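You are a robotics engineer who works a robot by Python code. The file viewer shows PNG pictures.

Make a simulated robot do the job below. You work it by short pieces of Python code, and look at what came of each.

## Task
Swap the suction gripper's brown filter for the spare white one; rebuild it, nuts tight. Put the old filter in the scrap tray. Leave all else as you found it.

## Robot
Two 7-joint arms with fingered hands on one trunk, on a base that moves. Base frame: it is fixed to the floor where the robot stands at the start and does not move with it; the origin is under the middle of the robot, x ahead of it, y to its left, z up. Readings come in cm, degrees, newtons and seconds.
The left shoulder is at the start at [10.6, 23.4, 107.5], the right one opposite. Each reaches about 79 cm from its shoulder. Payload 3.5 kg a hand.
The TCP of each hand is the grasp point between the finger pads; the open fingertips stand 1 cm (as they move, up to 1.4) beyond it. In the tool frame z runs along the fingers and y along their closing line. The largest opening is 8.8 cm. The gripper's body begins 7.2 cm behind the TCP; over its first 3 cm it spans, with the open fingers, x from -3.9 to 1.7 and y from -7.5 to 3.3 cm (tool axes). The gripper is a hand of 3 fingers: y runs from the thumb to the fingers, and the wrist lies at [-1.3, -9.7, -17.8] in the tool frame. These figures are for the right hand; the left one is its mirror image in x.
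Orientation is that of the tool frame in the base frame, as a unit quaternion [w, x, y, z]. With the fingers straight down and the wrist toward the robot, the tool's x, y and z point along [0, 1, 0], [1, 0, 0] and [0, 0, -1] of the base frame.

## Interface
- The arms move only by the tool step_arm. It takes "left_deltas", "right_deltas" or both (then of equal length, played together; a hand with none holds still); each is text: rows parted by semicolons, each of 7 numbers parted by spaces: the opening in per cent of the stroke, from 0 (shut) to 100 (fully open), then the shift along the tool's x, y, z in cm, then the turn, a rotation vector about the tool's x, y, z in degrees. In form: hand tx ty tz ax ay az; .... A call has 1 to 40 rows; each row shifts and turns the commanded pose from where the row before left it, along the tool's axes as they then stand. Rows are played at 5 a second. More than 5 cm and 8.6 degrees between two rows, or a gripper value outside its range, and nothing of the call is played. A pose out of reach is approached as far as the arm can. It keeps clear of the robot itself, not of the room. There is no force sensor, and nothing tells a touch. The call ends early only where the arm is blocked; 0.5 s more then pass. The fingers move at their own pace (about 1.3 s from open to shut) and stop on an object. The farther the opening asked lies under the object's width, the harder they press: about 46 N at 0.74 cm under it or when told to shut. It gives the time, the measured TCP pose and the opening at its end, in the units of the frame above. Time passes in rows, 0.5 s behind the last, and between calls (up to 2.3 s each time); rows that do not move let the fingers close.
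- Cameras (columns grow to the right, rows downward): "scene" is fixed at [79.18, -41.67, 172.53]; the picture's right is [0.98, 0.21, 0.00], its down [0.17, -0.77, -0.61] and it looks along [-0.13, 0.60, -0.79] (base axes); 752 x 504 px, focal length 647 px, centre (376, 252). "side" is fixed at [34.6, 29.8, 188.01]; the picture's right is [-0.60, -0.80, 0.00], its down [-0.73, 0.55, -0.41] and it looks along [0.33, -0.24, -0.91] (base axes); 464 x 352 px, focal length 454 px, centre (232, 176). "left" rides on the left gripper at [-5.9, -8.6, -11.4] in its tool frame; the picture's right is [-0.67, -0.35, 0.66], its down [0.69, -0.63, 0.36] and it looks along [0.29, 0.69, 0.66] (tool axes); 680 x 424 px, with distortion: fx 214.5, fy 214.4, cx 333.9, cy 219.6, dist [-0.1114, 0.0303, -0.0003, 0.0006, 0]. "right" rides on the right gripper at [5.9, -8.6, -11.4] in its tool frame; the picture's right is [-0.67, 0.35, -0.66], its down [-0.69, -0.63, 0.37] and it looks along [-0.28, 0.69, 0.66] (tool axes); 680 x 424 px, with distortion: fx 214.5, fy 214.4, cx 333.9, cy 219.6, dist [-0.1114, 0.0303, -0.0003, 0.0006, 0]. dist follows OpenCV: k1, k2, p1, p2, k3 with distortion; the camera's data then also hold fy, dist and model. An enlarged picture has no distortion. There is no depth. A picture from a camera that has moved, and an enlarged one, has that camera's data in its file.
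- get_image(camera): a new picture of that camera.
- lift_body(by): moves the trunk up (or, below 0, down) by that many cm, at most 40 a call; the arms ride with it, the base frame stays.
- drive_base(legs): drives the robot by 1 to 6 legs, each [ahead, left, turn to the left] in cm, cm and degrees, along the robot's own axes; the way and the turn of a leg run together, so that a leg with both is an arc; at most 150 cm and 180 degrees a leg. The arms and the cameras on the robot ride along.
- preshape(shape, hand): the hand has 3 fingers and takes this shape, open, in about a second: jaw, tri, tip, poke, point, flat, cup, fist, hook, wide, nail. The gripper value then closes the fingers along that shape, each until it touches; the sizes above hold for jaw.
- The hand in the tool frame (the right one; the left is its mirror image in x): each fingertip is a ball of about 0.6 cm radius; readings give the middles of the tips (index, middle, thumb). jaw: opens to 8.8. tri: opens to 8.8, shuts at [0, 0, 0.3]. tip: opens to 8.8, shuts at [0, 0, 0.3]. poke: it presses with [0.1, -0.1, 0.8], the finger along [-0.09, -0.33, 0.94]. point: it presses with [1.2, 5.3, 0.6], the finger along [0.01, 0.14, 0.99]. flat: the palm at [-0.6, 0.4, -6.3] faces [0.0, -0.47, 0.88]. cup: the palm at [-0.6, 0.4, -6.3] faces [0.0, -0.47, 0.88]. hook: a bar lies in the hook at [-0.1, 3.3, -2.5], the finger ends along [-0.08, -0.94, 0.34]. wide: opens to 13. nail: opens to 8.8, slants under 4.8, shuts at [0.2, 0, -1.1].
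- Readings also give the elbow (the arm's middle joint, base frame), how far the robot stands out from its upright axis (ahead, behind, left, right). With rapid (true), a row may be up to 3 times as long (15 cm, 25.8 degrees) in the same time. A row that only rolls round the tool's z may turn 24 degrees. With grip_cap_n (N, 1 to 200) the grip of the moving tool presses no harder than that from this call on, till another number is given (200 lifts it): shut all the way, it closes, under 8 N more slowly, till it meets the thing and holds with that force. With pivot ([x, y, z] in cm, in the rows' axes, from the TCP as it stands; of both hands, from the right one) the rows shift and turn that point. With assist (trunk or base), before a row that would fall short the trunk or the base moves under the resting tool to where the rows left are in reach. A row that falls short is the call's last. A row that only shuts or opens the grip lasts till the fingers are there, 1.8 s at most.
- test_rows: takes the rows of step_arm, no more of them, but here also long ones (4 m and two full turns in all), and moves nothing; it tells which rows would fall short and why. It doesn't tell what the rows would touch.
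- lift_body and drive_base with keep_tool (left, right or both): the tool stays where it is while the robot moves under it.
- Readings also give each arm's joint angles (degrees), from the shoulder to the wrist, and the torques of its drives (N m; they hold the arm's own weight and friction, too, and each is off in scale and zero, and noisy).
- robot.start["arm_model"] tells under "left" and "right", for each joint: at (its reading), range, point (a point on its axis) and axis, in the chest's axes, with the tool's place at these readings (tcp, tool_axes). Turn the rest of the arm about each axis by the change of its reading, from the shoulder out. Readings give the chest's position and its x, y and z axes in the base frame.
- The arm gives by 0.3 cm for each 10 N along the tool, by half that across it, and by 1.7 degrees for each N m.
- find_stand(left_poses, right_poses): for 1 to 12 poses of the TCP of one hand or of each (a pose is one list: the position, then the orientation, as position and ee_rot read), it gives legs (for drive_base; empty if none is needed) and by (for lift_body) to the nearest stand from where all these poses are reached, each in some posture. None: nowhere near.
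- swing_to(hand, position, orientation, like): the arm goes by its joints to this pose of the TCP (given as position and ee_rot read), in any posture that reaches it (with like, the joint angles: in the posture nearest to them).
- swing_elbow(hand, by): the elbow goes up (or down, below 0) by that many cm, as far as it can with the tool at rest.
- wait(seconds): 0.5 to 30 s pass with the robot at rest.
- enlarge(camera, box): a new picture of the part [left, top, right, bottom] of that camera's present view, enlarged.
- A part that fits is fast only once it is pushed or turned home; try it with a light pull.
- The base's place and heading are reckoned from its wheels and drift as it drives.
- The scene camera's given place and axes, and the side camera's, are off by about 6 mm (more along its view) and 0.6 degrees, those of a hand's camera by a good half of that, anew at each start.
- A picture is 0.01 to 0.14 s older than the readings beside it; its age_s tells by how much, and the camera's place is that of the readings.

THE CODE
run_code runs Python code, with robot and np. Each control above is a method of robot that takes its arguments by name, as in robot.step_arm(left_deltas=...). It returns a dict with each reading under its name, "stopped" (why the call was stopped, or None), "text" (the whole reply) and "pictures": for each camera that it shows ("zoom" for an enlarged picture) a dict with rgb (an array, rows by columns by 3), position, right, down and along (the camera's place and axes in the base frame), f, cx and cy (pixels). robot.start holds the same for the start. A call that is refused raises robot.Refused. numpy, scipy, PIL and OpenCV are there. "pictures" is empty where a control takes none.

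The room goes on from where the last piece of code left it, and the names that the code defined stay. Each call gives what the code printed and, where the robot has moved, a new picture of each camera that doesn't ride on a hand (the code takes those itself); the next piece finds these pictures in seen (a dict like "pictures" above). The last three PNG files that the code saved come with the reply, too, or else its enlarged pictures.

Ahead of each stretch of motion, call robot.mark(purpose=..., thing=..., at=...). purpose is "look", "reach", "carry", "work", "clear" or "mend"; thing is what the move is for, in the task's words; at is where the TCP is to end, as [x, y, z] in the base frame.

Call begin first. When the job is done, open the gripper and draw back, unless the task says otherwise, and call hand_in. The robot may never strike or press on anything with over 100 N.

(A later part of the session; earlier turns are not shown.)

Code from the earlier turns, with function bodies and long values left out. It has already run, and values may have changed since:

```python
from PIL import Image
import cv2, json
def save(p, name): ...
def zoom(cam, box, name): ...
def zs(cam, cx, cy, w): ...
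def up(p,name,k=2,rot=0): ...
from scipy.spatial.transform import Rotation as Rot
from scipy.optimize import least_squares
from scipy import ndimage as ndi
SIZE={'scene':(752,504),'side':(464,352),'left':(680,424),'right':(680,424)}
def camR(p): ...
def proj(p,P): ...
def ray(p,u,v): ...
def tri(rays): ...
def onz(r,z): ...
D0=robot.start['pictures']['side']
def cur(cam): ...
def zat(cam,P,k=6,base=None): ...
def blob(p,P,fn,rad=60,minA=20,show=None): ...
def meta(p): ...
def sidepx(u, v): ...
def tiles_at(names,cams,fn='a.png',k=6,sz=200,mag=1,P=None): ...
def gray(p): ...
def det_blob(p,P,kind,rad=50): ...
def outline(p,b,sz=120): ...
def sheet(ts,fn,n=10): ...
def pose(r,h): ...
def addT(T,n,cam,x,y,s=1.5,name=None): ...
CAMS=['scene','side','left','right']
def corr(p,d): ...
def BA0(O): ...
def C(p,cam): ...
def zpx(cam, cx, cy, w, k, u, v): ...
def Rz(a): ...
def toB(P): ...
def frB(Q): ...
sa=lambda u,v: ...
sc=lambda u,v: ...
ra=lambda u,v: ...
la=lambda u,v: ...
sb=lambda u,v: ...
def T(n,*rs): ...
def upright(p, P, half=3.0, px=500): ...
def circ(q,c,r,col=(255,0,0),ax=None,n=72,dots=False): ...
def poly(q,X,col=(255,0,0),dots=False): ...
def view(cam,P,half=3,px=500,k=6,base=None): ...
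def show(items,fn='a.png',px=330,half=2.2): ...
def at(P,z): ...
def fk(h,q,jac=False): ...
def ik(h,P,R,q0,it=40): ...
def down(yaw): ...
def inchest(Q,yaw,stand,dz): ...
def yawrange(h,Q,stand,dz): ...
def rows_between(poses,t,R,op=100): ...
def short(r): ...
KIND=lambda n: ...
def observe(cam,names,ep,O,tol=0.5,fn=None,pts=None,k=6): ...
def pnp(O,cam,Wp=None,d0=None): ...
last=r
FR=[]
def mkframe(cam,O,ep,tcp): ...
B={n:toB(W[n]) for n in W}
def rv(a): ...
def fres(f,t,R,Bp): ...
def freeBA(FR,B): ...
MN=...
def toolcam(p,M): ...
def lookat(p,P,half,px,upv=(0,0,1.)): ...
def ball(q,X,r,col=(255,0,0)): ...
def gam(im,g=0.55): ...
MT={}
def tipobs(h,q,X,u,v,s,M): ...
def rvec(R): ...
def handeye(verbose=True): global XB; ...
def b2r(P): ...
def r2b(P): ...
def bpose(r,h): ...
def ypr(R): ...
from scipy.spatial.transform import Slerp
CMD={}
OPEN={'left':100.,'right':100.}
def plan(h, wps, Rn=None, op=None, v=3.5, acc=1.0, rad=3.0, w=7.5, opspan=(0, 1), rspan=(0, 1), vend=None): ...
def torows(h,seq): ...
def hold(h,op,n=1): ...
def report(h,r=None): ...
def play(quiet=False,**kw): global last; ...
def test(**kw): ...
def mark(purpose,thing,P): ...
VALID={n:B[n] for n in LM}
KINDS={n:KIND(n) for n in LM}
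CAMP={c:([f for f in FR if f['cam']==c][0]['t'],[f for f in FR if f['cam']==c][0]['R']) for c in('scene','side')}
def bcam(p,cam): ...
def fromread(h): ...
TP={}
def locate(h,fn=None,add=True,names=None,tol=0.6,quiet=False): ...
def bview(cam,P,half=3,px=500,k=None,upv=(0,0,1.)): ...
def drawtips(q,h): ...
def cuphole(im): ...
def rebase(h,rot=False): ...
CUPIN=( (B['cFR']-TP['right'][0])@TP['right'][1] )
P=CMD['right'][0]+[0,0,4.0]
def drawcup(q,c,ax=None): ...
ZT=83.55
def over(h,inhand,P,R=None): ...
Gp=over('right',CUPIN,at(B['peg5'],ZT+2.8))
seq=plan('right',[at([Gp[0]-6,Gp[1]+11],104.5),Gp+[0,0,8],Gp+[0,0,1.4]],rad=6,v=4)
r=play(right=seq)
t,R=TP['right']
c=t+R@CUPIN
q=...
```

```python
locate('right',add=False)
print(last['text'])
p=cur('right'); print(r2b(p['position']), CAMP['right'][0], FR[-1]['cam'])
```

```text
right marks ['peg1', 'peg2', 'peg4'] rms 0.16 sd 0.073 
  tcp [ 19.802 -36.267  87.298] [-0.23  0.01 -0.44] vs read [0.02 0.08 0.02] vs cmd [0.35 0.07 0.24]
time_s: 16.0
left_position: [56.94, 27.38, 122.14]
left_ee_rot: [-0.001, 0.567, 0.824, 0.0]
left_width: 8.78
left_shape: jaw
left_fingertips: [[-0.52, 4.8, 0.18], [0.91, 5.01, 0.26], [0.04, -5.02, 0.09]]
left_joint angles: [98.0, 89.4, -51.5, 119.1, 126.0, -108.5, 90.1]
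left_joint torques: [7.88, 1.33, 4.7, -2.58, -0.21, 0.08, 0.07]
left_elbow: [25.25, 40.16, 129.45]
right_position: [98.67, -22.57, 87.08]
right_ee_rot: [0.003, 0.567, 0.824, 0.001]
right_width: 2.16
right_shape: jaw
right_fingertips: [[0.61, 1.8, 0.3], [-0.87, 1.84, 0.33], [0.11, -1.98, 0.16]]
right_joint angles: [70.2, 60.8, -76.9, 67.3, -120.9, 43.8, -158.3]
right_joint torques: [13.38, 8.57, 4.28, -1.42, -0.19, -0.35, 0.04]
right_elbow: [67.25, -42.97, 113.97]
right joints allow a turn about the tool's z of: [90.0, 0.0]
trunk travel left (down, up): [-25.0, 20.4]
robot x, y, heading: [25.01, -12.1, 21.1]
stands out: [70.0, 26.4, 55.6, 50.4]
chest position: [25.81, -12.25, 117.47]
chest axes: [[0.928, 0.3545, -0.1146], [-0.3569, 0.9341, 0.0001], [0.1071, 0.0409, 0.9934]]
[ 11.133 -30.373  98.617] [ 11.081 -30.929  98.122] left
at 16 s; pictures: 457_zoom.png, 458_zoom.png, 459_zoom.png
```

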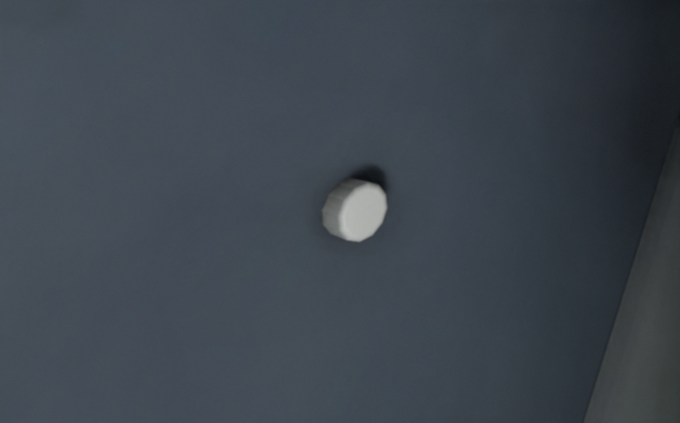

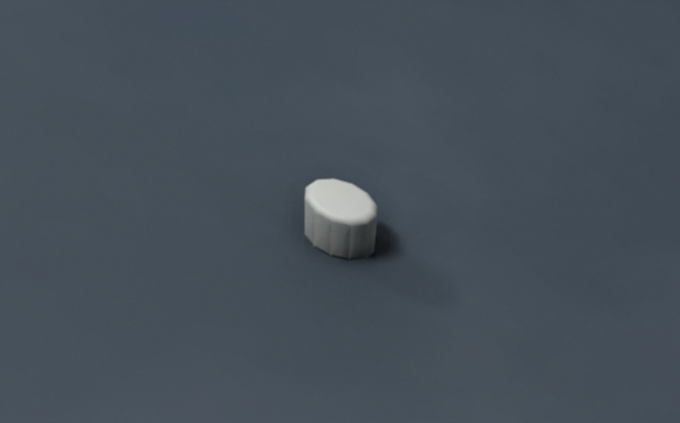

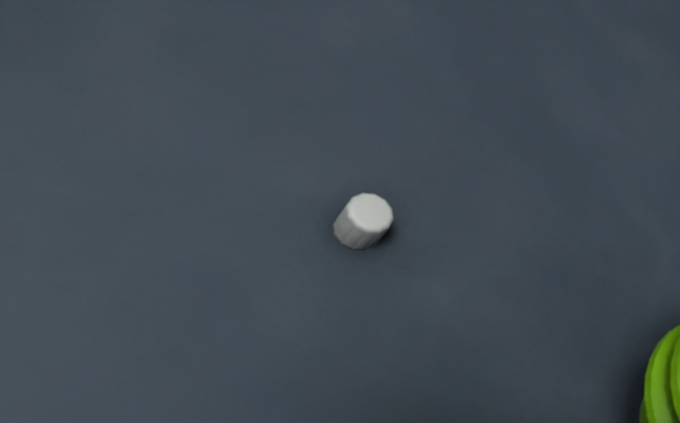

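```python
rebase('right',True)
Gp=over('right',CUPIN,at(B['peg5'],ZT+2.8))
r=play(right=plan('right',[Gp+[0,0,1.1]],v=0.6,acc=0.4))
locate('right')
t,R=TP['right']; c=t+R@CUPIN; print('cup off peg',c-B['peg5'], 'bottom',t+R@(CUPIN+[0,0,2.8])-at(B['peg5'],ZT))
print(last['right_joint angles'])
for cam,fn in(('right','a.png'),('side','c.png')):
    q=bview(cam,c-[0,0,2.0],4,600); drawcup(q,c); circ(q,at(B['peg5'],ZT),0.38,(0,255,255),dots=True,n=24); save(q,fn)
```

```text
right t=16.9 pos [ 19.52 -36.49  86.61] err [ 0.07 -0.15 -0.15] ypr [-0.23 -0.17 -0.22] w 2.16 tips [[0.61, 1.8, 0.3], [-0.87, 1.84, 0.33], [0.11, -1.98, 0.16]] 
right marks ['peg1', 'peg2', 'peg4'] rms 0.18 sd 0.070 
  tcp [ 19.409 -36.294  86.707] [-0.18  0.01 -0.41] vs read [-0.11  0.2   0.1 ] vs cmd [-0.05  0.04 -0.05]
cup off peg [-0.045  0.042  3.477] bottom [-0.025  0.042  1.047]
[69.5, 61.1, -77.0, 68.2, -121.9, 43.1, -156.9]
at 17 s; pictures: scene, side, a.png, c.png
```

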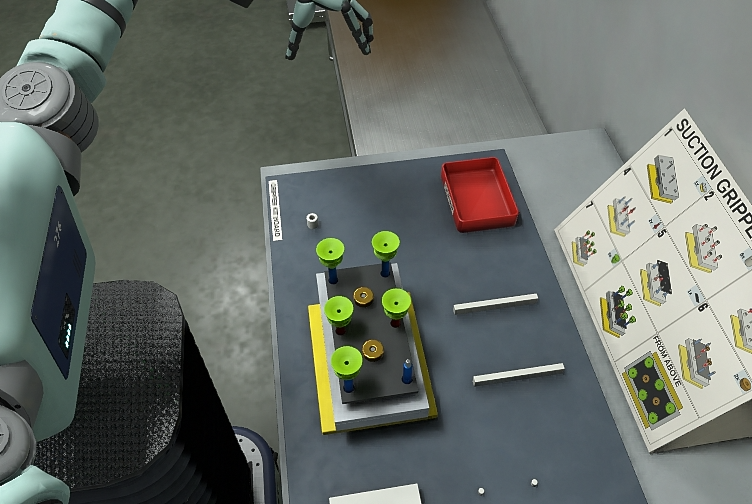

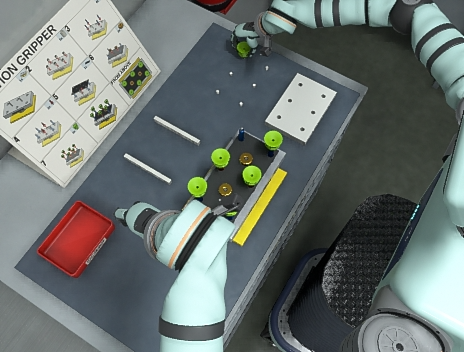

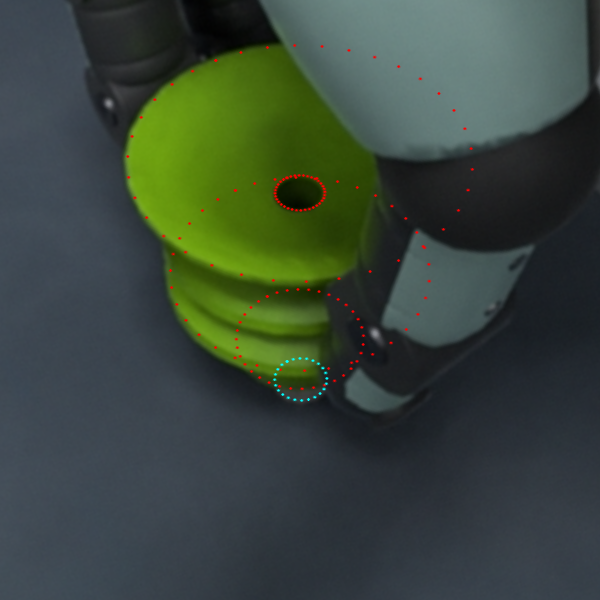

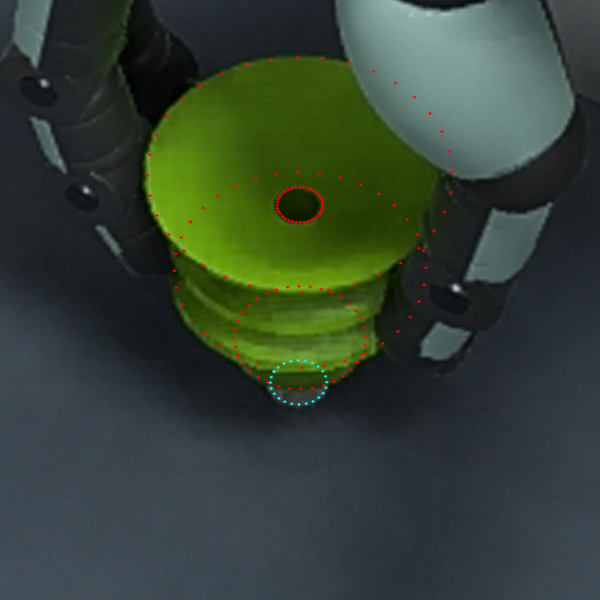

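```python
rebase('right',True)
Gp=over('right',CUPIN+[0,0,2.8],at(B['peg5'],ZT))
r=play(right=plan('right',[Gp+[0.03,0,0.05]],v=0.5,acc=0.4))
locate('right')
t,R=TP['right']; c=t+R@CUPIN; print('bottom',t+R@(CUPIN+[0,0,2.8])-at(B['peg5'],ZT))
for cam,fn in(('right','a.png'),('side','c.png')):
    q=bview(cam,c-[0,0,1.5],3.5,600); drawcup(q,c); save(q,fn)
```

```text
right t=17.7 pos [ 19.48 -36.42  85.7 ] err [ 0.01 -0.08 -0.01] ypr [-0.23 -0.07 -0.15] w 2.15 tips [[0.61, 1.8, 0.3], [-0.87, 1.84, 0.33], [0.11, -1.98, 0.16]] 
right marks ['peg1', 'peg2', 'peg4'] rms 0.18 sd 0.065 
  tcp [ 19.478 -36.365  85.748] [-0.2   0.07 -0.38] vs read [0.   0.05 0.05] vs cmd [ 0.01 -0.03  0.04]
bottom [ 0.042 -0.026  0.087]
at 18 s; pictures: scene, side, a.png, c.png
```

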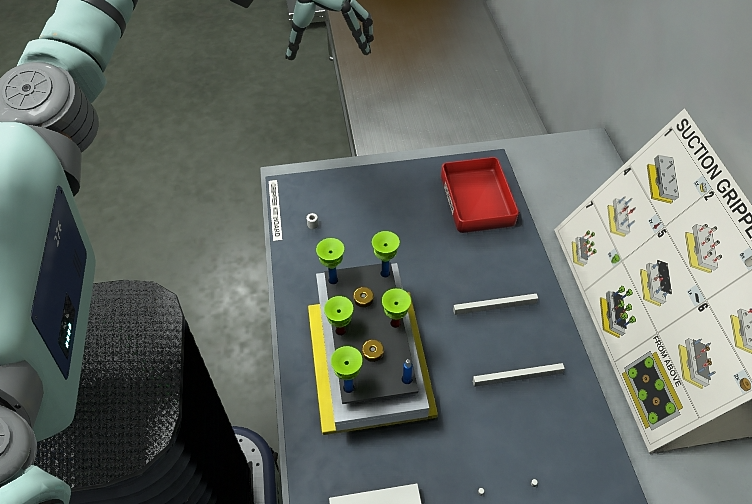

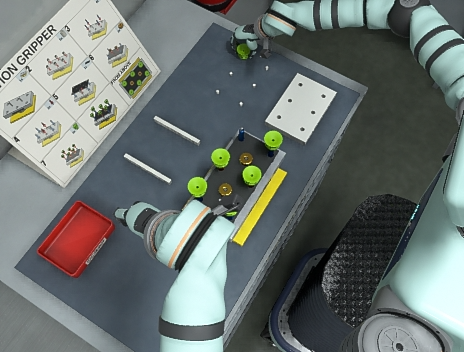

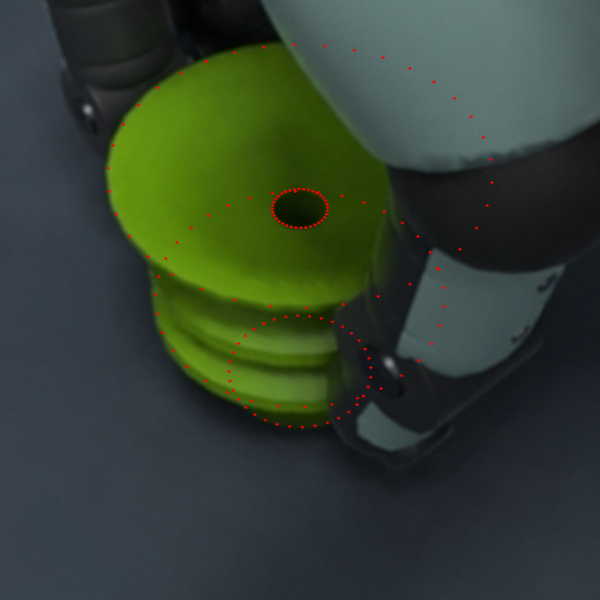

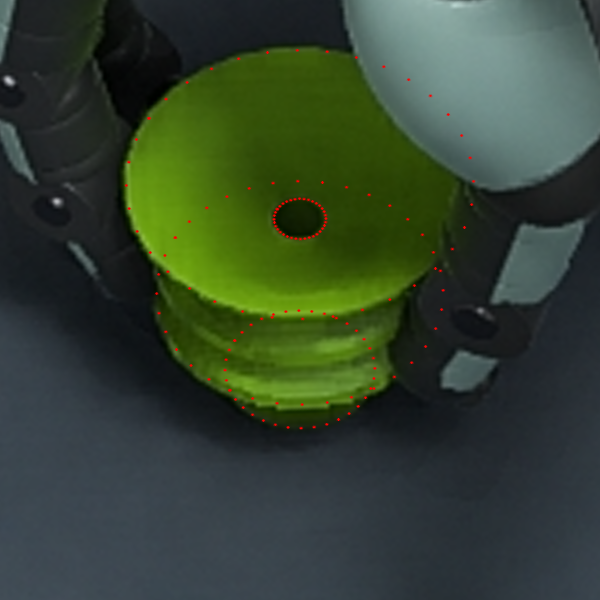

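```python
PARK={'cFR':'peg5'}
def release_to(h,op,up_,wps,nextmark,thing,Rn=None,op2=None,nrel=2,**kw):
    rebase(h,True); t0=CMD[h][0].copy()
    mark('clear',thing,t0+[0,0,up_])
    play(**{h:hold(h,op)},quiet=True)
    mark(*nextmark)
    seq=plan(h,[t0+[0,0,up_]]+wps,Rn,op=op2,**kw); tst=test(**{h:seq})
    if tst!='ok': print(tst); raise RuntimeError('reach')
    return play(**{h:seq})
GOFF=np.array([0.0,0.15,-0.6])
G=B['cNR']+GOFF
r=release_to('right',62,9,[G+[5,-8,5.5],G+[0,0,5.5],G+[0,0,2.5]],('reach','suction cup (near right)',G),'suction cup (far right)',down(0),rad=[5,5,2.5],v=4)
locate('right'); print(last['right_joint angles'])
up(cur('right'),'a.png',1.5)
c=at(B['peg5'],ZT+2.8); q=bview('side',c-[0,0,1],3.5,500); drawcup(q,c); save(q,'b.png')
```

```text
right t=23.5 pos [ -4.06  -9.02 102.33] err [-0.06 -0.17 -0.02] ypr [ 0.18 -0.11  0.1 ] w 5.56 tips [[0.56, 3.34, 0.42], [-1.04, 3.34, 0.38], [0.05, -3.43, 0.3]] 
right marks ['cNL', 'cFL', 'cNM', 'cFM', 'peg2', 'peg3', 'hole0', 'hole1', 'hole2'] rms 0.18 sd 0.010 
  tcp [ -4.125  -8.865 102.289] [ 0.12 -0.18  0.18] vs read [-0.07  0.16 -0.05] vs cmd [-0.12 -0.02 -0.06]
[98.9, 55.9, -81.1, 134.6, -153.1, 104.3, -109.9]
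at 24 s; pictures: scene, side, a.png, b.png
```

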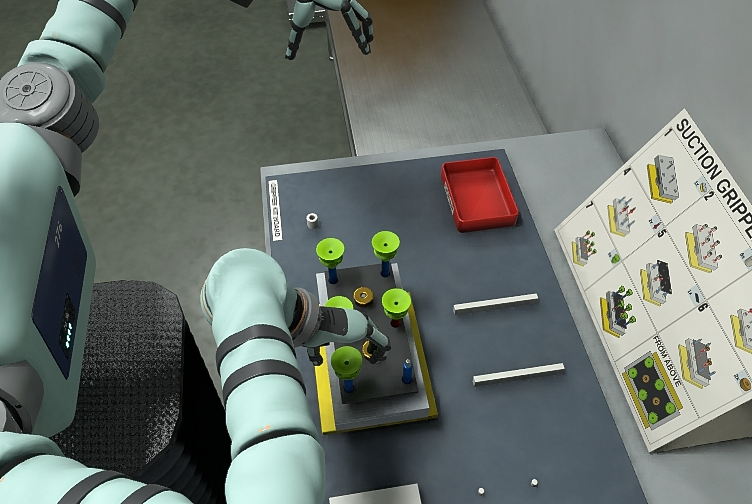

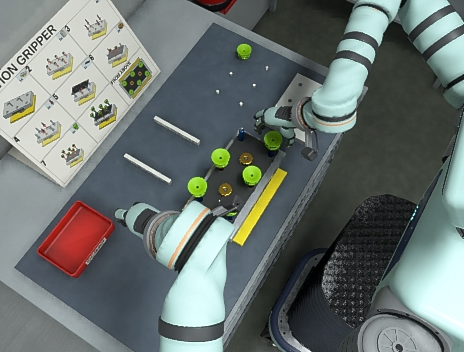

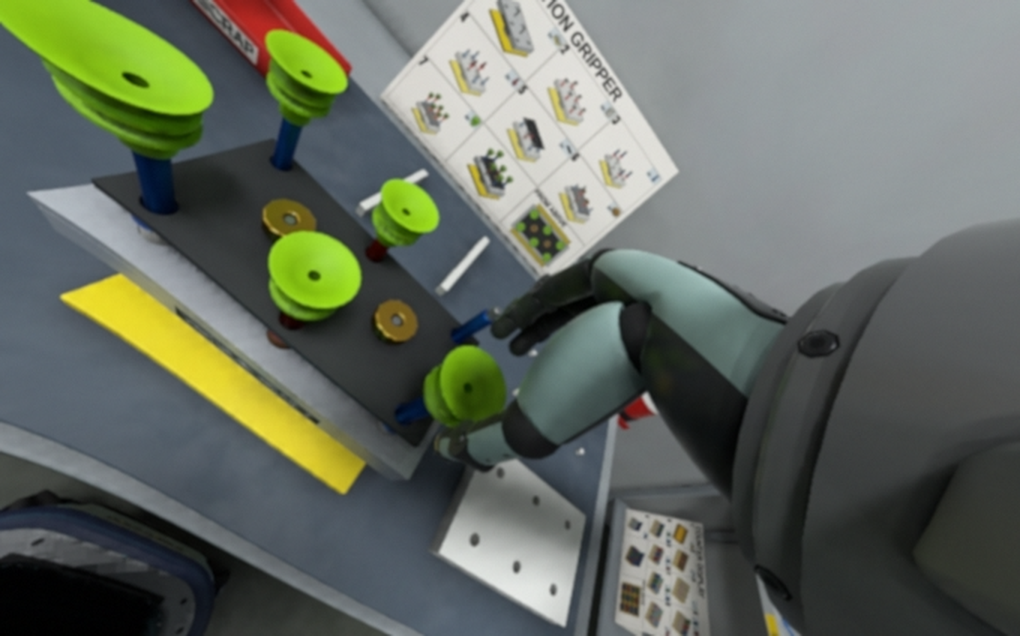

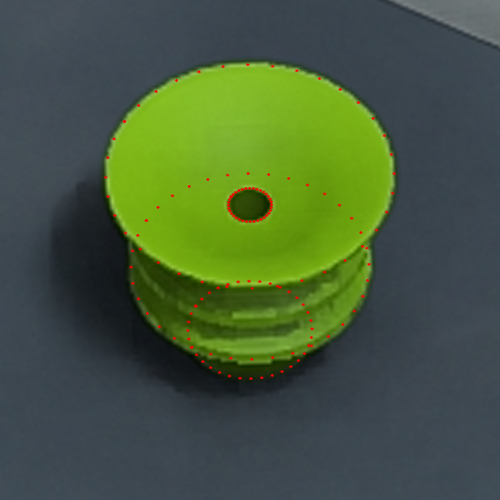

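```python
cd=bcam(D0,'side')
for uv in [(483,578),(724,222),(1014,366),(783,738)]: print(onz(ray(cd,*sidepx(*uv)),85.425))
class Tiles:
    def __init__(s,cam,k):
        s.cam=cam;s.k=k;s.c={};s.b=cur(cam)
    def get(s,X):
        cb=bcam(s.b,s.cam); Wd,Hd=SIZE[s.cam]
        a=X-cb['position']
        if np.dot(a,cb['along'])<0.5*np.linalg.norm(a): return None
        u,v=proj(cb,X)
        if not(6<u<Wd-6 and 6<v<Hd-6): return None
        w,h=Wd/s.k,Hd/s.k; key=(int(round(u/(w*.6))),int(round(v/(h*.6))))
        if key not in s.c:
            p=zs(s.cam,key[0]*w*.6,key[1]*h*.6,w); p['f32']=np.asarray(p['rgb']).astype(np.float32); s.c[key]=p
        return bcam(s.c[key],s.cam)
def edge_meas(T_,X,d,nout,rng=0.3,hl=0.35):
    # returns (normalized point on the measured edge, sigma, inside colour, outside colour)
    p=T_.get(X)
    if p is None: return None
    c=proj(p,X); e=proj(p,X+0.1*d)-c; ppc=np.linalg.norm(e)*10; e/=np.linalg.norm(e); n=np.array([-e[1],e[0]])
    if np.dot(proj(p,X+0.1*nout)-c,n)<0: n=-n
    s=p['f']/np.dot(X-p['position'],p['along']); Rr=int(max(9,rng*s)); L=np.linspace(-1,1,9)*max(5,hl*ppc)
    k=np.arange(-Rr,Rr+.1,0.5); G=c+L[:,None,None]*e+k[None,:,None]*n-.5
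    H,Wd=p['f32'].shape[:2]
    if G.min()<0 or G[...,0].max()>Wd-1 or G[...,1].max()>H-1: return None
    I=cv2.remap(p['f32'],G[...,0].astype(np.float32),G[...,1].astype(np.float32),cv2.INTER_LINEAR)
    pos=[]
    for part in (I[:4].mean(0),I[5:].mean(0),I.mean(0)):
        g=np.linalg.norm(ndi.gaussian_filter1d(part,2.0,axis=0,order=1),axis=1); i=int(g[4:-4].argmax())+4
        if i in(4,len(g)-5) or g[i]<1.2: return None
        dd=(g[i-1]-g[i+1])/(2*(g[i-1]-2*g[i]+g[i+1])); pos.append(k[i]+.5*dd)
    if abs(pos[0]-pos[1])>1.0: return None
    far=np.abs(k-pos[2])>5
    if g[far].size and g[far].max()>0.55*g[i]: return None
    m=c+pos[2]*n; ci=part[max(0,i-10)]; co=part[min(len(k)-1,i+10)]
    return np.array([(m[0]-p['cx'])/p['f'],(m[1]-p['cy'])/p['f']]),1.0*max(1,s/50)/p['f'],ci,co,(p,m)
BOX={'plate':[-5.17,5.17,-10.9,10.9,93.48],'block':[-6.45,6.45,-12.5,12.5,90.95],'white':[-8,3,-38,-21,85.425],'bar1':[15.2,28.2,5.8,6.8,84.9],'bar2':[15.2,28.2,-6.8,-5.8,84.9],'yellow':[-8.35,8.35,-11.05,11.05,84.44]}
def box_samples(name,b,step=2.0):
    u0,u1,v0,v1,z=b; out=[]
    for side,(nout,d,a,lo,hi) in enumerate([((-1,0,0),(0,1,0),u0,v0,v1),((1,0,0),(0,1,0),u1,v0,v1),((0,-1,0),(1,0,0),v0,u0,u1),((0,1,0),(1,0,0),v1,u0,u1)]):
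        if hi-lo<2: continue
        for s in np.linspace(lo+.8,hi-.8,int((hi-lo)/step)+1):
            out.append((name,side,s,np.array([a,s,z]) if side<2 else np.array([s,a,z]),np.array(d,float),np.array(nout,float)))
    return out
def colour_ok(name,ci,co):
    gi,go=ci.mean(),co.mean(); sat=lambda c:(c.max()-c.min())/max(c.max(),1)
    if name=='yellow': return ci[0]>1.6*ci[2] and ci[1]>1.4*ci[2] and co[2]>=co[0]
    if sat(ci)>0.25 or co[1]>1.15*max(co[2],co[0]*.9): return False
    return gi<go*0.9 if name=='plate' else gi>go*1.15 and gi>90
def edges(cam,names,k=None,rng=0.3,T_=None,step=2.0):
    T_=T_ or Tiles(cam,k or (5 if cam in('scene','side') else 3.4)); out=[]; o=CAMP[cam][0]
    for name in names:
        for nm,side,s,X,d,nout in box_samples(name,BOX[name],step):
            if np.dot(o-X,nout)>-0.5: continue   # only silhouette edges of the top face
            if np.linalg.norm(o-X)>(48 if cam in MN else 200): continue
            m=edge_meas(T_,X,d,nout,rng)
            if m is None or not colour_ok(name,m[2],m[3]): continue
            out.append(dict(name=name,side=side,s=s,X=X,d=d,x=m[0],sig=m[1],cam=cam,t=CAMP[cam][0],R=CAMP[cam][1]))
    return out
def eres(e,t,R,X=None):
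    X=e['X'] if X is None else X
    n=np.cross(X-t,e['d'])@R; return (n[0]*e['x'][0]+n[1]*e['x'][1]+n[2])/np.hypot(n[0],n[1])/e['sig']
EB=[]
for cam in CAMS:
    if cam=='left': locate('left',add=False,quiet=True)
    E=edges(cam,list(BOX),rng=0.5); EB+=E
    for name in BOX:
        for side in range(4):
            es=[e for e in E if e['name']==name and e['side']==side]
            if es:
                off=[]
                for e in es:
                    r_=(e['t'],e['R']@np.append(e['x'],1)); off.append(onz(r_,BOX[name][4])[0 if side<2 else 1])
                print(cam,name,side,len(es),np.round(off,2))
save(cur('side'),'a.png')
```

```text
[  3.52  -20.553  85.425]
[  3.524 -38.461  85.425]
[ -8.465 -38.413  85.425]
[ -8.479 -20.479  85.425]
scene plate 1 3 [5.18 5.19 5.18]
scene plate 3 4 [10.93 10.93 10.93 10.93]
scene block 0 3 [-6.49 -6.49 -6.49]
scene block 1 10 [6.48 6.49 6.48 6.49 6.49 6.49 6.49 6.48 6.47 6.48]
scene block 3 1 [12.47]
scene bar1 3 7 [7.04 7.04 7.04 7.04 7.04 7.04 7.04]
scene bar2 3 7 [-5.98 -5.98 -5.98 -5.98 -5.98 -5.98 -5.98]
scene yellow 0 6 [-8.5 -8.5 -8.5 -8.5 -8.5 -8.5]
scene yellow 1 11 [8.51 8.51 8.51 8.51 8.51 8.51 8.51 8.51 8.51 8.51 8.51]
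side plate 1 3 [5.18 5.36 5.19]
side plate 2 2 [-10.93 -10.93]
side block 1 2 [6.49 6.67]
side bar1 2 7 [6.   6.   6.   6.01 6.01 6.01 6.01]
side bar2 2 7 [-7.01 -7.01 -7.01 -7.   -7.01 -7.   -7.  ]
side yellow 2 1 [-11.01]
left block 1 1 [6.51]
right plate 1 8 [5.11 5.11 5.11 5.12 5.12 5.12 5.12 5.11]
right plate 2 1 [-10.95]
right plate 3 5 [10.92 10.92 10.93 10.93 10.92]
right block 3 1 [12.47]
right white 2 6 [-38.49 -38.49 -38.5  -38.5  -38.5  -38.5 ]
right bar1 3 2 [7.04 7.04]
right bar2 2 6 [-7.02 -7.   -7.   -7.   -7.   -7.  ]
right yellow 2 2 [-11. -11.]
right yellow 3 1 [11.03]
at 24 s; pictures: a.png
```

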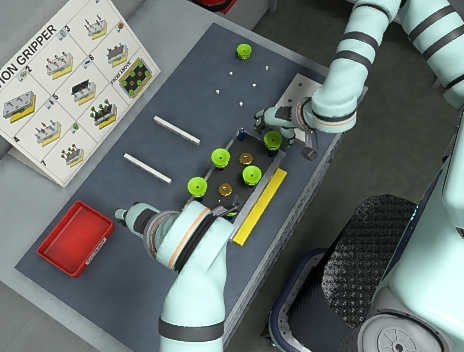

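```python
BOX={'plate':[-5.2,5.2,-11,11,93.39],'block':[-6.5,6.5,-12.5,12.5,90.92],'white':[-8.49,3.51,-38.48,-20.48,85.425],'bar1':[15.2,28.2,6.01,7.01,84.93],'bar2':[15.2,28.2,-7.0,-6.0,84.93],'yellow':[-8.5,8.5,-11,11,84.44]}
EBOX=list(BOX)
def locate(h,fn=None,add=True,names=None,tol=0.6,quiet=False):
    CAMP[h]=fromread(h); b=cur(h); cb=bcam(b,h); O=[];ts=[]
    for n in (names or VALID):
        X=VALID[n]; dist=np.linalg.norm(X-cb['position'])
        if np.dot(X-cb['position'],cb['along'])<0.5*dist: continue
        u,v=proj(cb,X)
        if not(10<u<670 and 10<v<414): continue
        p=zs(h,u,v,680/min(6,max(2.5,dist/4))); q=bcam(p,h); s=q['f']/np.dot(X-q['position'],q['along'])
        bl=det_blob(q,X,KINDS[n],rad=tol*s)
        if bl is None: continue
        m=bl[4]; ys,xs=np.nonzero(m); cv_=np.cov(xs,ys); fill=len(xs)/(4*np.pi*np.sqrt(np.linalg.det(cv_)))
        if fill<(0.985 if KINDS[n]!='peg' else 0.965): continue
        O.append((n,(bl[1]-p['cx'])/p['f'],(bl[2]-p['cy'])/p['f'],(1.5 if KINDS[n]=='peg' else 1)*max(1,s/50)/p['f']))
    t0,R0=CAMP[h]; tt,Rt=bpose(last,h)
    f=dict(cam=h,ep=1,rp=np.array(b['position'],float),rR=camR(b).T,tcp=pose(last,h),obs=O)
    T_=Tiles(h,3.4); x=np.zeros(6); E=[]
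    def res(x):
        t,R=t0+x[:3],R0@rv(np.radians(x[3:]))
        return np.concatenate([fres(f,t,R,VALID)/0.3 if f['obs'] else [],[eres(e,t,R)/0.5 for e in E],x[:3]/0.15,x[3:]/0.2])
    for rng in (0.4,0.22):
        E=edges(h,EBOX,rng=rng,T_=T_)
        s=least_squares(res,x,loss='cauchy',f_scale=3); s=least_squares(res,s.x,loss='cauchy',f_scale=1); x=s.x
        CAMP[h]=(t0+x[:3],R0@rv(np.radians(x[3:])))
    no=len(O); r=res(x); e=np.linalg.norm(r[:2*no].reshape(-1,2),axis=1); ee=np.abs(r[2*no:-6])
    f['obs']=[o for o,a in zip(O,e) if a<3]; ne=len(E); E=[a for a,b_ in zip(E,ee) if b_<2.5]
    s=least_squares(res,x); x=s.x
    f['t'],f['R']=t0+x[:3],R0@rv(np.radians(x[3:])); CAMP[h]=(f['t'],f['R']); f['E']=E
    cov=np.linalg.inv(s.jac.T@s.jac); R=f['R']@MT[h][1].T; TP[h]=(f['t']-R@MT[h][0],R)
    a=(TP[h][0]-f['t'])@f['R']; Jt=np.hstack([np.eye(3),-f['R']@np.array([[0,-a[2],a[1]],[a[2],0,-a[0]],[-a[1],a[0],0]])*np.pi/180]); sd=np.sqrt(np.diag(Jt@cov@Jt.T))
    if add and sd.max()<0.04: FR.append(f)
    if not quiet: print('  %s see: %d/%d pts %d/%d edges rms %.2f sd %.3f'%(h,len(f['obs']),no,len(E),ne,np.sqrt(np.mean(s.fun[:-6]**2)) if len(s.fun)>6 else 0,sd.max()),'tcp',TP[h][0].round(2),ypr(R),'vs read',(TP[h][0]-tt).round(2),'vs cmd',(TP[h][0]-CMD[h][0]).round(2))
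    return TP[h]
VALID['p5']=at(B['peg5'],ZT+2.8); KINDS['p5']='cup'
locate('right',add=False)
def grip_cup(n,P):
    rebase('right',True)
    play(right=plan('right',[P+GOFF],v=1.5,acc=0.7)+[(0,P+GOFF,CMD['right'][1])],grip_cap_n=25)
    VALID.pop(n,None); t,R=locate('right')
    print('  tips r',[(np.hypot(*(t+R@np.array(T_)-P)[:2]).round(2),(t+R@np.array(T_)-P)[2].round(2)) for T_ in last['right_fingertips']])
    return (P-t)@R
CUPIN=grip_cup('cNR',B['cNR']); print(CUPIN)
t,R=TP['right']; q=bview('right',t,4,500); drawcup(q,t+R@CUPIN); save(q,'a.png')
```

```text
right see: 9/10 pts 40/40 edges rms 0.58 sd 0.005 tcp [ -4.13  -8.87 102.29] [ 0.12 -0.17  0.17] vs read [-0.07  0.15 -0.04] vs cmd [-0.13 -0.02 -0.06]
right t=26.4 pos [-4.02 -9.08 99.95] err [-0.02 -0.23  0.1 ] ypr [ 0.03 -0.2   0.03] w 2.3 tips [[0.62, 1.83, 0.39], [-0.95, 1.61, 0.4], [-0.01, -2.1, 0.33]] 
  right see: 6/6 pts 42/44 edges rms 0.41 sd 0.006 tcp [-3.98 -8.9  99.88] [ 0.08 -0.18  0.16] vs read [ 0.04  0.18 -0.07] vs cmd [ 0.02 -0.05  0.03]
  tips r [(np.float64(1.98), np.float64(-0.97)), (np.float64(1.84), np.float64(-0.97)), (np.float64(2.08), np.float64(-0.89))]
[-0.102 -0.021 -0.57 ]
at 26 s; pictures: scene, side, a.png
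```

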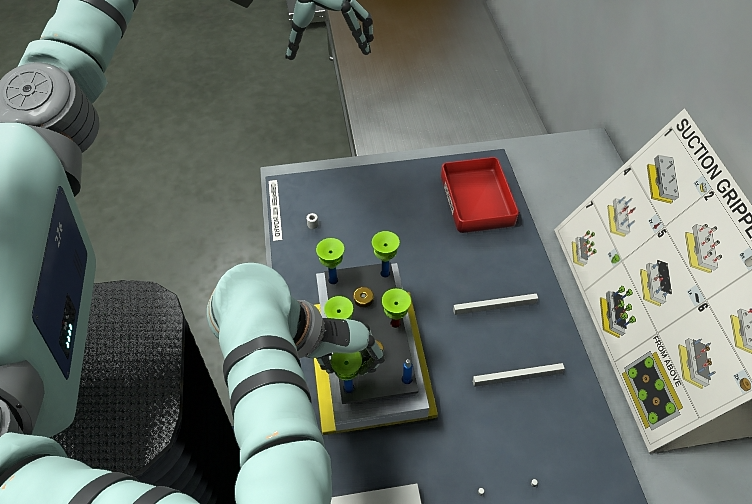

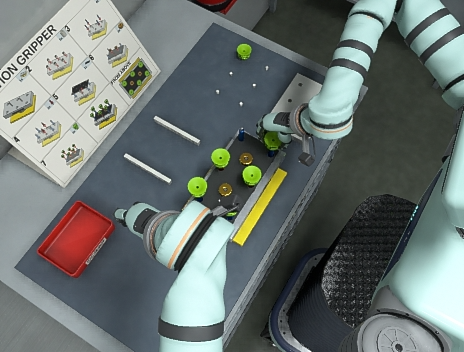

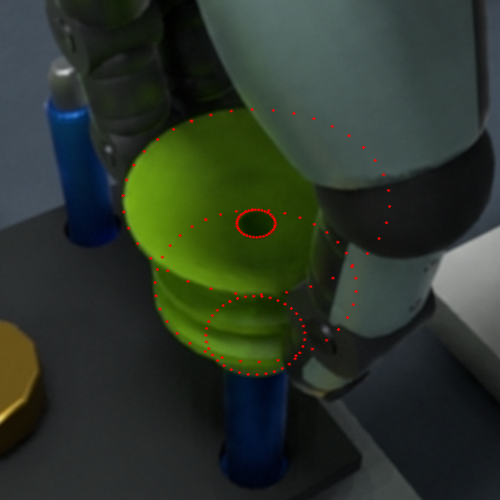

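```python
def plan(h,wps,Rn=None,op=None,v=3.5,acc=1.0,rad=3.0,w=7.5,opspan=(0,1),rspan=(0,1),slow0=None,slow1=None):
    t0,R0=CMD[h]; Rn=R0 if Rn is None else Rn; op=OPEN[h] if op is None else op
    P=[t0]+[np.array(p,float) for p in wps]; pts=[P[0]]
    for i in range(1,len(P)-1):
        a,b,c=P[i-1],P[i],P[i+1]; la_,lc=np.linalg.norm(a-b),np.linalg.norm(c-b)
        if min(la_,lc)<1e-6: continue
        r_=rad[i-1] if hasattr(rad,'__len__') else rad
        p0=b+(a-b)/la_*min(r_,la_*(1 if i==1 else .5)); p2=b+(c-b)/lc*min(r_,lc*(1 if i==len(P)-2 else .5))
        for s in np.linspace(0,1,12): pts.append((1-s)**2*p0+2*s*(1-s)*b+s*s*p2)
    pts.append(P[-1]); pts=np.array(pts); S=np.concatenate([[0],np.cumsum(np.linalg.norm(np.diff(pts,axis=0),axis=1)+1e-9)]); L=S[-1]
    ang=np.degrees(np.linalg.norm(rvec(R0.T@Rn)))
    Le=max(L,ang/(rspan[1]-rspan[0])*v/w*1.5,1e-3); k=Le/max(L,1e-6)
    ss=np.linspace(0,Le,1500); sp=np.minimum(v,np.sqrt(2*acc*np.minimum(ss,Le-ss))+0.15*min(v,acc))
    if slow0: sp=np.minimum(sp,np.sqrt((slow0[1]*k)**2+2*acc*np.maximum(0,ss-slow0[0]*k)))
    if slow1: sp=np.minimum(sp,np.sqrt((slow1[1]*k)**2+2*acc*np.maximum(0,Le-ss-slow1[0]*k)))
    tt=np.concatenate([[0],np.cumsum(np.diff(ss)/((sp[1:]+sp[:-1])/2))]); n=max(1,int(np.ceil(tt[-1])))
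    fr=np.interp(np.arange(1,n+1)/n*tt[-1],tt,ss)/Le
    sl=Slerp([0,1],Rot.from_matrix([R0,Rn])); out=[]
    for f in fr:
        p=np.array([np.interp(f*L,S,pts[:,k_]) for k_ in range(3)])
        g=np.clip((f-rspan[0])/(rspan[1]-rspan[0]),0,1); g=g*g*(3-2*g); o=np.clip((f-opspan[0])/(opspan[1]-opspan[0]),0,1)
        out.append((OPEN[h]+(op-OPEN[h])*o,p,sl(g).as_matrix()))
    return out
def go(h,wps,*a,cap=None,**kw):
    seq=plan(h,wps,*a,**kw); tst=test(**{h:seq})
    if tst!='ok': print(tst); raise RuntimeError('reach')
    return play(**{h:seq},**({'grip_cap_n':cap} if cap else {}))
def cupcheck(fn='a.png',extra=None,cams=('right','side')):
    t,R=TP['right']; c=t+R@CUPIN; ims=[]
    for cam in cams:
        q=bview(cam,c-[0,0,1.8],3.6,520)
        b=det_blob(q,c,'cup',rad=40)
        if b: print('   hole seen in',cam,'off by',((np.array(b[1:3])-proj(q,c))*3.6/260).round(2))
        drawcup(q,c)
        if extra: extra(q)
        ims.append(q['rgb'])
    Image.fromarray(np.hstack(ims)).save(fn)
def carry_cup(n,peg,label):
    PARK[n]=peg; rebase('right',True); t0=CMD['right'][0].copy()
    Gp=over('right',CUPIN+[0,0,2.8],at(B[peg],ZT),down(0))
    mark('carry',label,Gp)
    zt=max(t0[2]+5,103.5); m=at(t0+(Gp-t0)*max(0.6,(-17-t0[1])/(Gp[1]-t0[1])),zt)
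    go('right',[at(t0,zt),m,Gp+[0,0,8],Gp+[0,0,1.4]],down(0),rad=[zt-t0[2]-2,7,4],v=4,slow0=(1.2,0.55),rspan=(0.2,0.9))
    VALID.pop(peg,None); t,R=locate('right'); print('  cup bottom off peg foot',(t+R@(CUPIN+[0,0,2.8])-at(B[peg],ZT)).round(2))
    cupcheck(extra=lambda q:circ(q,at(B[peg],ZT),0.38,(0,255,255),dots=True,n=24))
carry_cup('cNR','peg2','suction cup (near right)')
```

```text
right t=30.9 pos [ 12.09 -36.38  86.98] err [ 0.08 -0.02 -0.2 ] ypr [ 0.03 -0.11  0.1 ] w 2.13 tips [[0.62, 1.67, 0.39], [-1.01, 1.67, 0.43], [-0.15, -2.25, 0.18]] 
  right see: 3/3 pts 0/0 edges rms 0.42 sd 0.043 tcp [ 12.   -36.22  87.05] [ 0.01 -0.2  -0.02] vs read [-0.09  0.16  0.06] vs cmd [-0.01  0.13 -0.13]
  cup bottom off peg foot [-0.01  0.12  1.27]
   hole seen in right off by [ 0.1  -0.01]
   hole seen in side off by [ 0.09 -0.1 ]
at 31 s; pictures: scene, side, a.png
```

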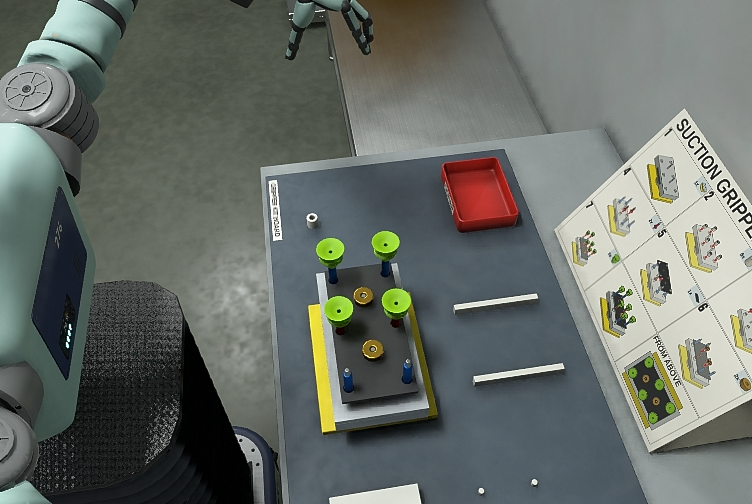

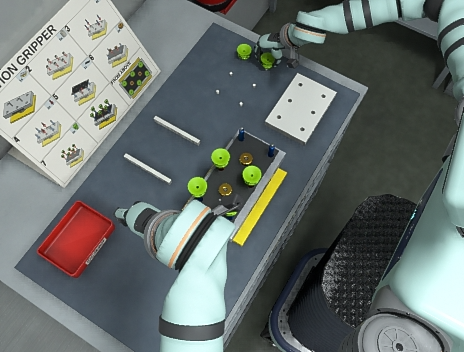

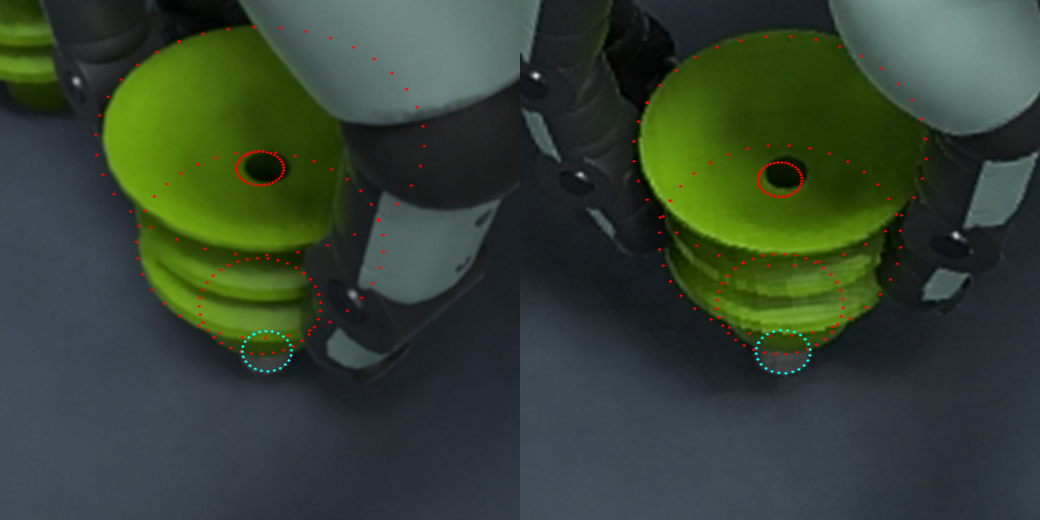

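```python
def green_contour(q):
    im=ndi.gaussian_filter(np.asarray(q['rgb']).astype(np.float32),(1,1,0))
    g=(im[...,1]-im[...,2]); 
    loc=ndi.maximum_filter(g,size=13); lo=ndi.minimum_filter(g,size=13)
    m=(g>np.maximum(9,(loc+np.minimum(lo,0))*0.5))|(g>28)&(lo>9)
    m=ndi.binary_fill_holes(ndi.binary_opening(m,iterations=2))
    lab,n=ndi.label(m); H,Wd=m.shape
    if n==0: return np.zeros((0,2))
    cs=[]
    for c in cv2.findContours(m.astype(np.uint8),cv2.RETR_EXTERNAL,cv2.CHAIN_APPROX_NONE)[0]:
        if len(c)>100: cs.append(c[:,0,:])
    c=np.vstack(cs).astype(float)+.5
    c=c[(c.min(1)>3)&(c[:,0]<Wd-3)&(c[:,1]<H-3)]
    return c[::5]
def dirs(q,c):
    d=np.stack([(c[:,0]-q['cx'])/q['f'],(c[:,1]-q['cy'])/q['f'],np.ones(len(c))],1)@camR(q); return d/np.linalg.norm(d,axis=1)[:,None]
def sil_dist(o,D,c,tilt,prof):
    Ro=rv(np.radians([tilt[0],tilt[1],0])); o=(o-c)@Ro; D=D@Ro; best=np.full(len(D),1e9)
    for r_,z in prof:
        X=o[:2]+D[:,:2]*((z-o[2])/D[:,2])[:,None]; rho=np.linalg.norm(X,axis=1); n=X/rho[:,None]
        k=np.abs(D[:,2])/np.sqrt(D[:,2]**2+(D[:,:2]*n).sum(1)**2); best=np.minimum(best,(rho-r_)*k)
    return best
def cupprof(x): return [(x[0],x[1]),(x[0],x[1]-.08),(x[2],x[3]+.06),(x[2],x[3]-.06),(x[2],x[4]+.06),(x[2],x[4]-.06),(x[5],-1.9),(x[5],-2.2),(x[5],-2.5),(x[5],x[6])]
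data=[]
for cam,c in [('side',VALID['p5']),('scene',B['cNL']),('scene',B['cFL']),('scene',B['cNM']),('side',B['cFL']),('side',B['cNL']),('left',B['cFL']),('left',B['cFM'])]:
    q=bview(cam,c-[0,0,1],3.2,500); ct=green_contour(q); data.append((q['position'],dirs(q,ct),c))
x0=np.array([2.0,.65,1.67,-.55,-1.33,.88,-2.8])
s=least_squares(lambda x:np.concatenate([sil_dist(o,D,c,(0,0),cupprof(x))/0.02 for o,D,c in data]+[(x-x0)/0.05]),x0,loss='cauchy'); print(s.x,np.median(np.abs(s.fun))*.02)
CP=cupprof(s.x); CUPB=-s.x[6]
def fitcup(c0,cams,tilt0=(0,0),fn='a.png',extra=None,sp=0.25,st_=3):
    data=[];qs=[]
    for cam in cams:
        q=bview(cam,c0-[0,0,1.3],3.4,500); ct=green_contour(q); b=det_blob(q,c0,'cup',rad=45)
        if b:
            ys,xs=np.nonzero(b[4]); 
            if len(xs)/(4*np.pi*np.sqrt(np.linalg.det(np.cov(xs,ys))))<0.98: b=None
        data.append((q['position'],dirs(q,ct),None if b is None else dirs(q,np.array([b[1:3]]))[0])); qs.append((q,ct))
    def res(x):
        r=[]
        for o,D,hd in data:
            r.append(sil_dist(o,D,c0+x[:3],x[3:],CP)/0.02)
            if hd is not None: r+= [np.cross(c0+x[:3]-o,hd)/0.02]*8
        return np.concatenate(r+[x[:3]/sp,(x[3:]-tilt0)/st_])
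    x=np.array([0,0,0,*tilt0],float)
    for fs in(5,2,1): x=least_squares(res,x,loss='cauchy',f_scale=fs).x
    c=c0+x[:3]; Ro=rv(np.radians([x[3],x[4],0])); ims=[]
    for (q,ct),(o,D,hd) in zip(qs,data):
        e=np.abs(sil_dist(o,D,c,x[3:],CP))
        for a,b in zip(ct,e): cv2.circle(q['rgb'],(int(a[0]),int(a[1])),1,(255,255,255) if b<0.04 else (255,0,255),-1)
        tt=np.linspace(0,2*np.pi,37)
        for r_,z in [CP[0],(0.3,0),CP[-1]]: poly(q,c+np.stack([r_*np.cos(tt),r_*np.sin(tt),z+0*tt],1)@Ro.T,dots=True)
        if extra: extra(q)
        ims.append(q['rgb'])
    Image.fromarray(np.hstack(ims)).save(fn)
    bot=c+Ro@[0,0,-CUPB]; print('  cup fit: moved',x[:3].round(2),'tilt',x[3:].round(1),'bottom',bot.round(2),'holes',[d[2] is not None for d in data])
    return c,Ro,bot
t,R=TP['right']
c,Ro,bot=fitcup(t+R@CUPIN,('right','side')); print(bot-at(B['peg2'],ZT))
c_,Ro_,bot_=fitcup(t+R@CUPIN,('right',),fn='b.png',sp=0.1)
```

```text
[ 1.984  0.705  1.682 -0.266 -1.36   0.869 -2.821] 0.01684909737382029
  cup fit: moved [-0.05 -0.09  0.04] tilt [1.  1.2] bottom [ 11.87 -36.37  84.84] holes [True, True]
[-0.116  0.09   1.285]
  cup fit: moved [-0.01 -0.1  -0.02] tilt [1.5 0.9] bottom [ 11.92 -36.35  84.78] holes [True]
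at 31 s; pictures: a.png, b.png
```

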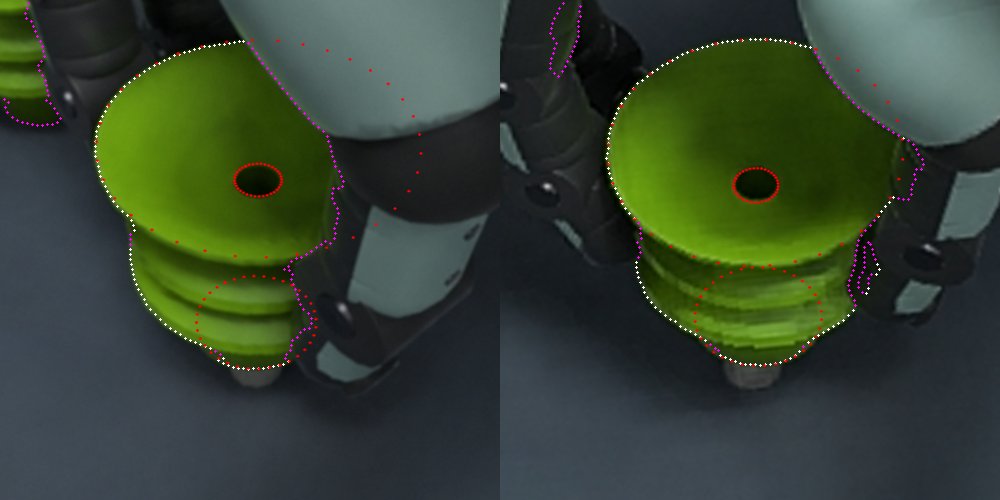

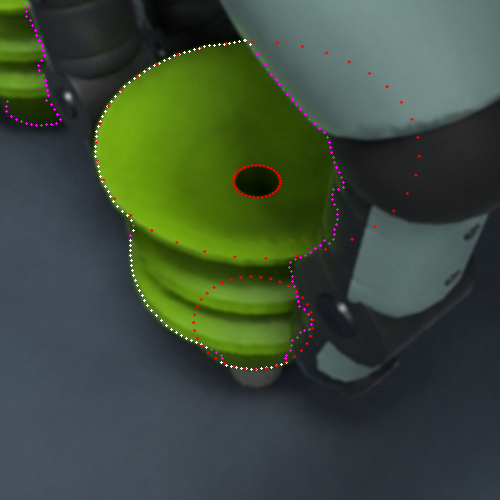

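```python
def aligned(h,bot,Ro,target):
    # hand pose that puts the held part's foot at target with its axis upright
    t,R=TP[h]; ax=Ro[:,2]; a=np.cross(ax,[0,0,1.]); Rc=rv(a); Rn=Rc@R
    return np.array(target,float)-Rc@(bot-t),Rn
def lower(h,bot,Ro,target,gap,over_=0.0,v=0.5,cap=None):
    # sideways correction is done by the time the foot is 'gap' over the target
    rebase(h,True); P,Rn=aligned(h,bot,Ro,target); z0=bot[2]-target[2]
    s1=plan(h,[P+[0,0,min(gap,z0)]],Rn,v=0.6,acc=0.6); keep=CMD[h]; CMD[h]=(s1[-1][1],s1[-1][2])
    s2=plan(h,[P-[0,0,over_]],v=v,acc=0.5); CMD[h]=keep
    return play(**{h:s1+s2},**({'grip_cap_n':cap} if cap else {}))
def set_cup(peg,c,Ro,bot):
    global CUPIN
    t,R=TP['right']; CUPIN=(c-t)@R
    lower('right',bot,Ro,at(B[peg],ZT),1.1,over_=-0.03)
    t,R=locate('right'); c,Ro,bot=fitcup(t+R@CUPIN,('right','side')); d=bot-at(B[peg],ZT); print('  on peg?',d.round(2)); return d
set_cup('peg2',c,Ro,bot)
```

```text
right t=32.0 pos [ 12.13 -36.44  85.91] err [ 0.06 -0.16  0.12] ypr [ 0.19 -0.92 -1.15] w 2.14 tips [[0.62, 1.67, 0.39], [-1.0, 1.65, 0.39], [0.01, -2.21, 0.19]] 
  right see: 3/3 pts 0/0 edges rms 0.38 sd 0.041 tcp [ 12.16 -36.31  85.88] [ 0.04 -0.95 -1.29] vs read [ 0.02  0.13 -0.03] vs cmd [ 0.09 -0.04  0.09]
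  cup fit: moved [-0.02  0.08  0.02] tilt [-1.3  0. ] bottom [ 12.05 -36.48  83.69] holes [True, True]
  on peg? [ 0.06 -0.02  0.14]
at 32 s; pictures: scene, side, a.png
```

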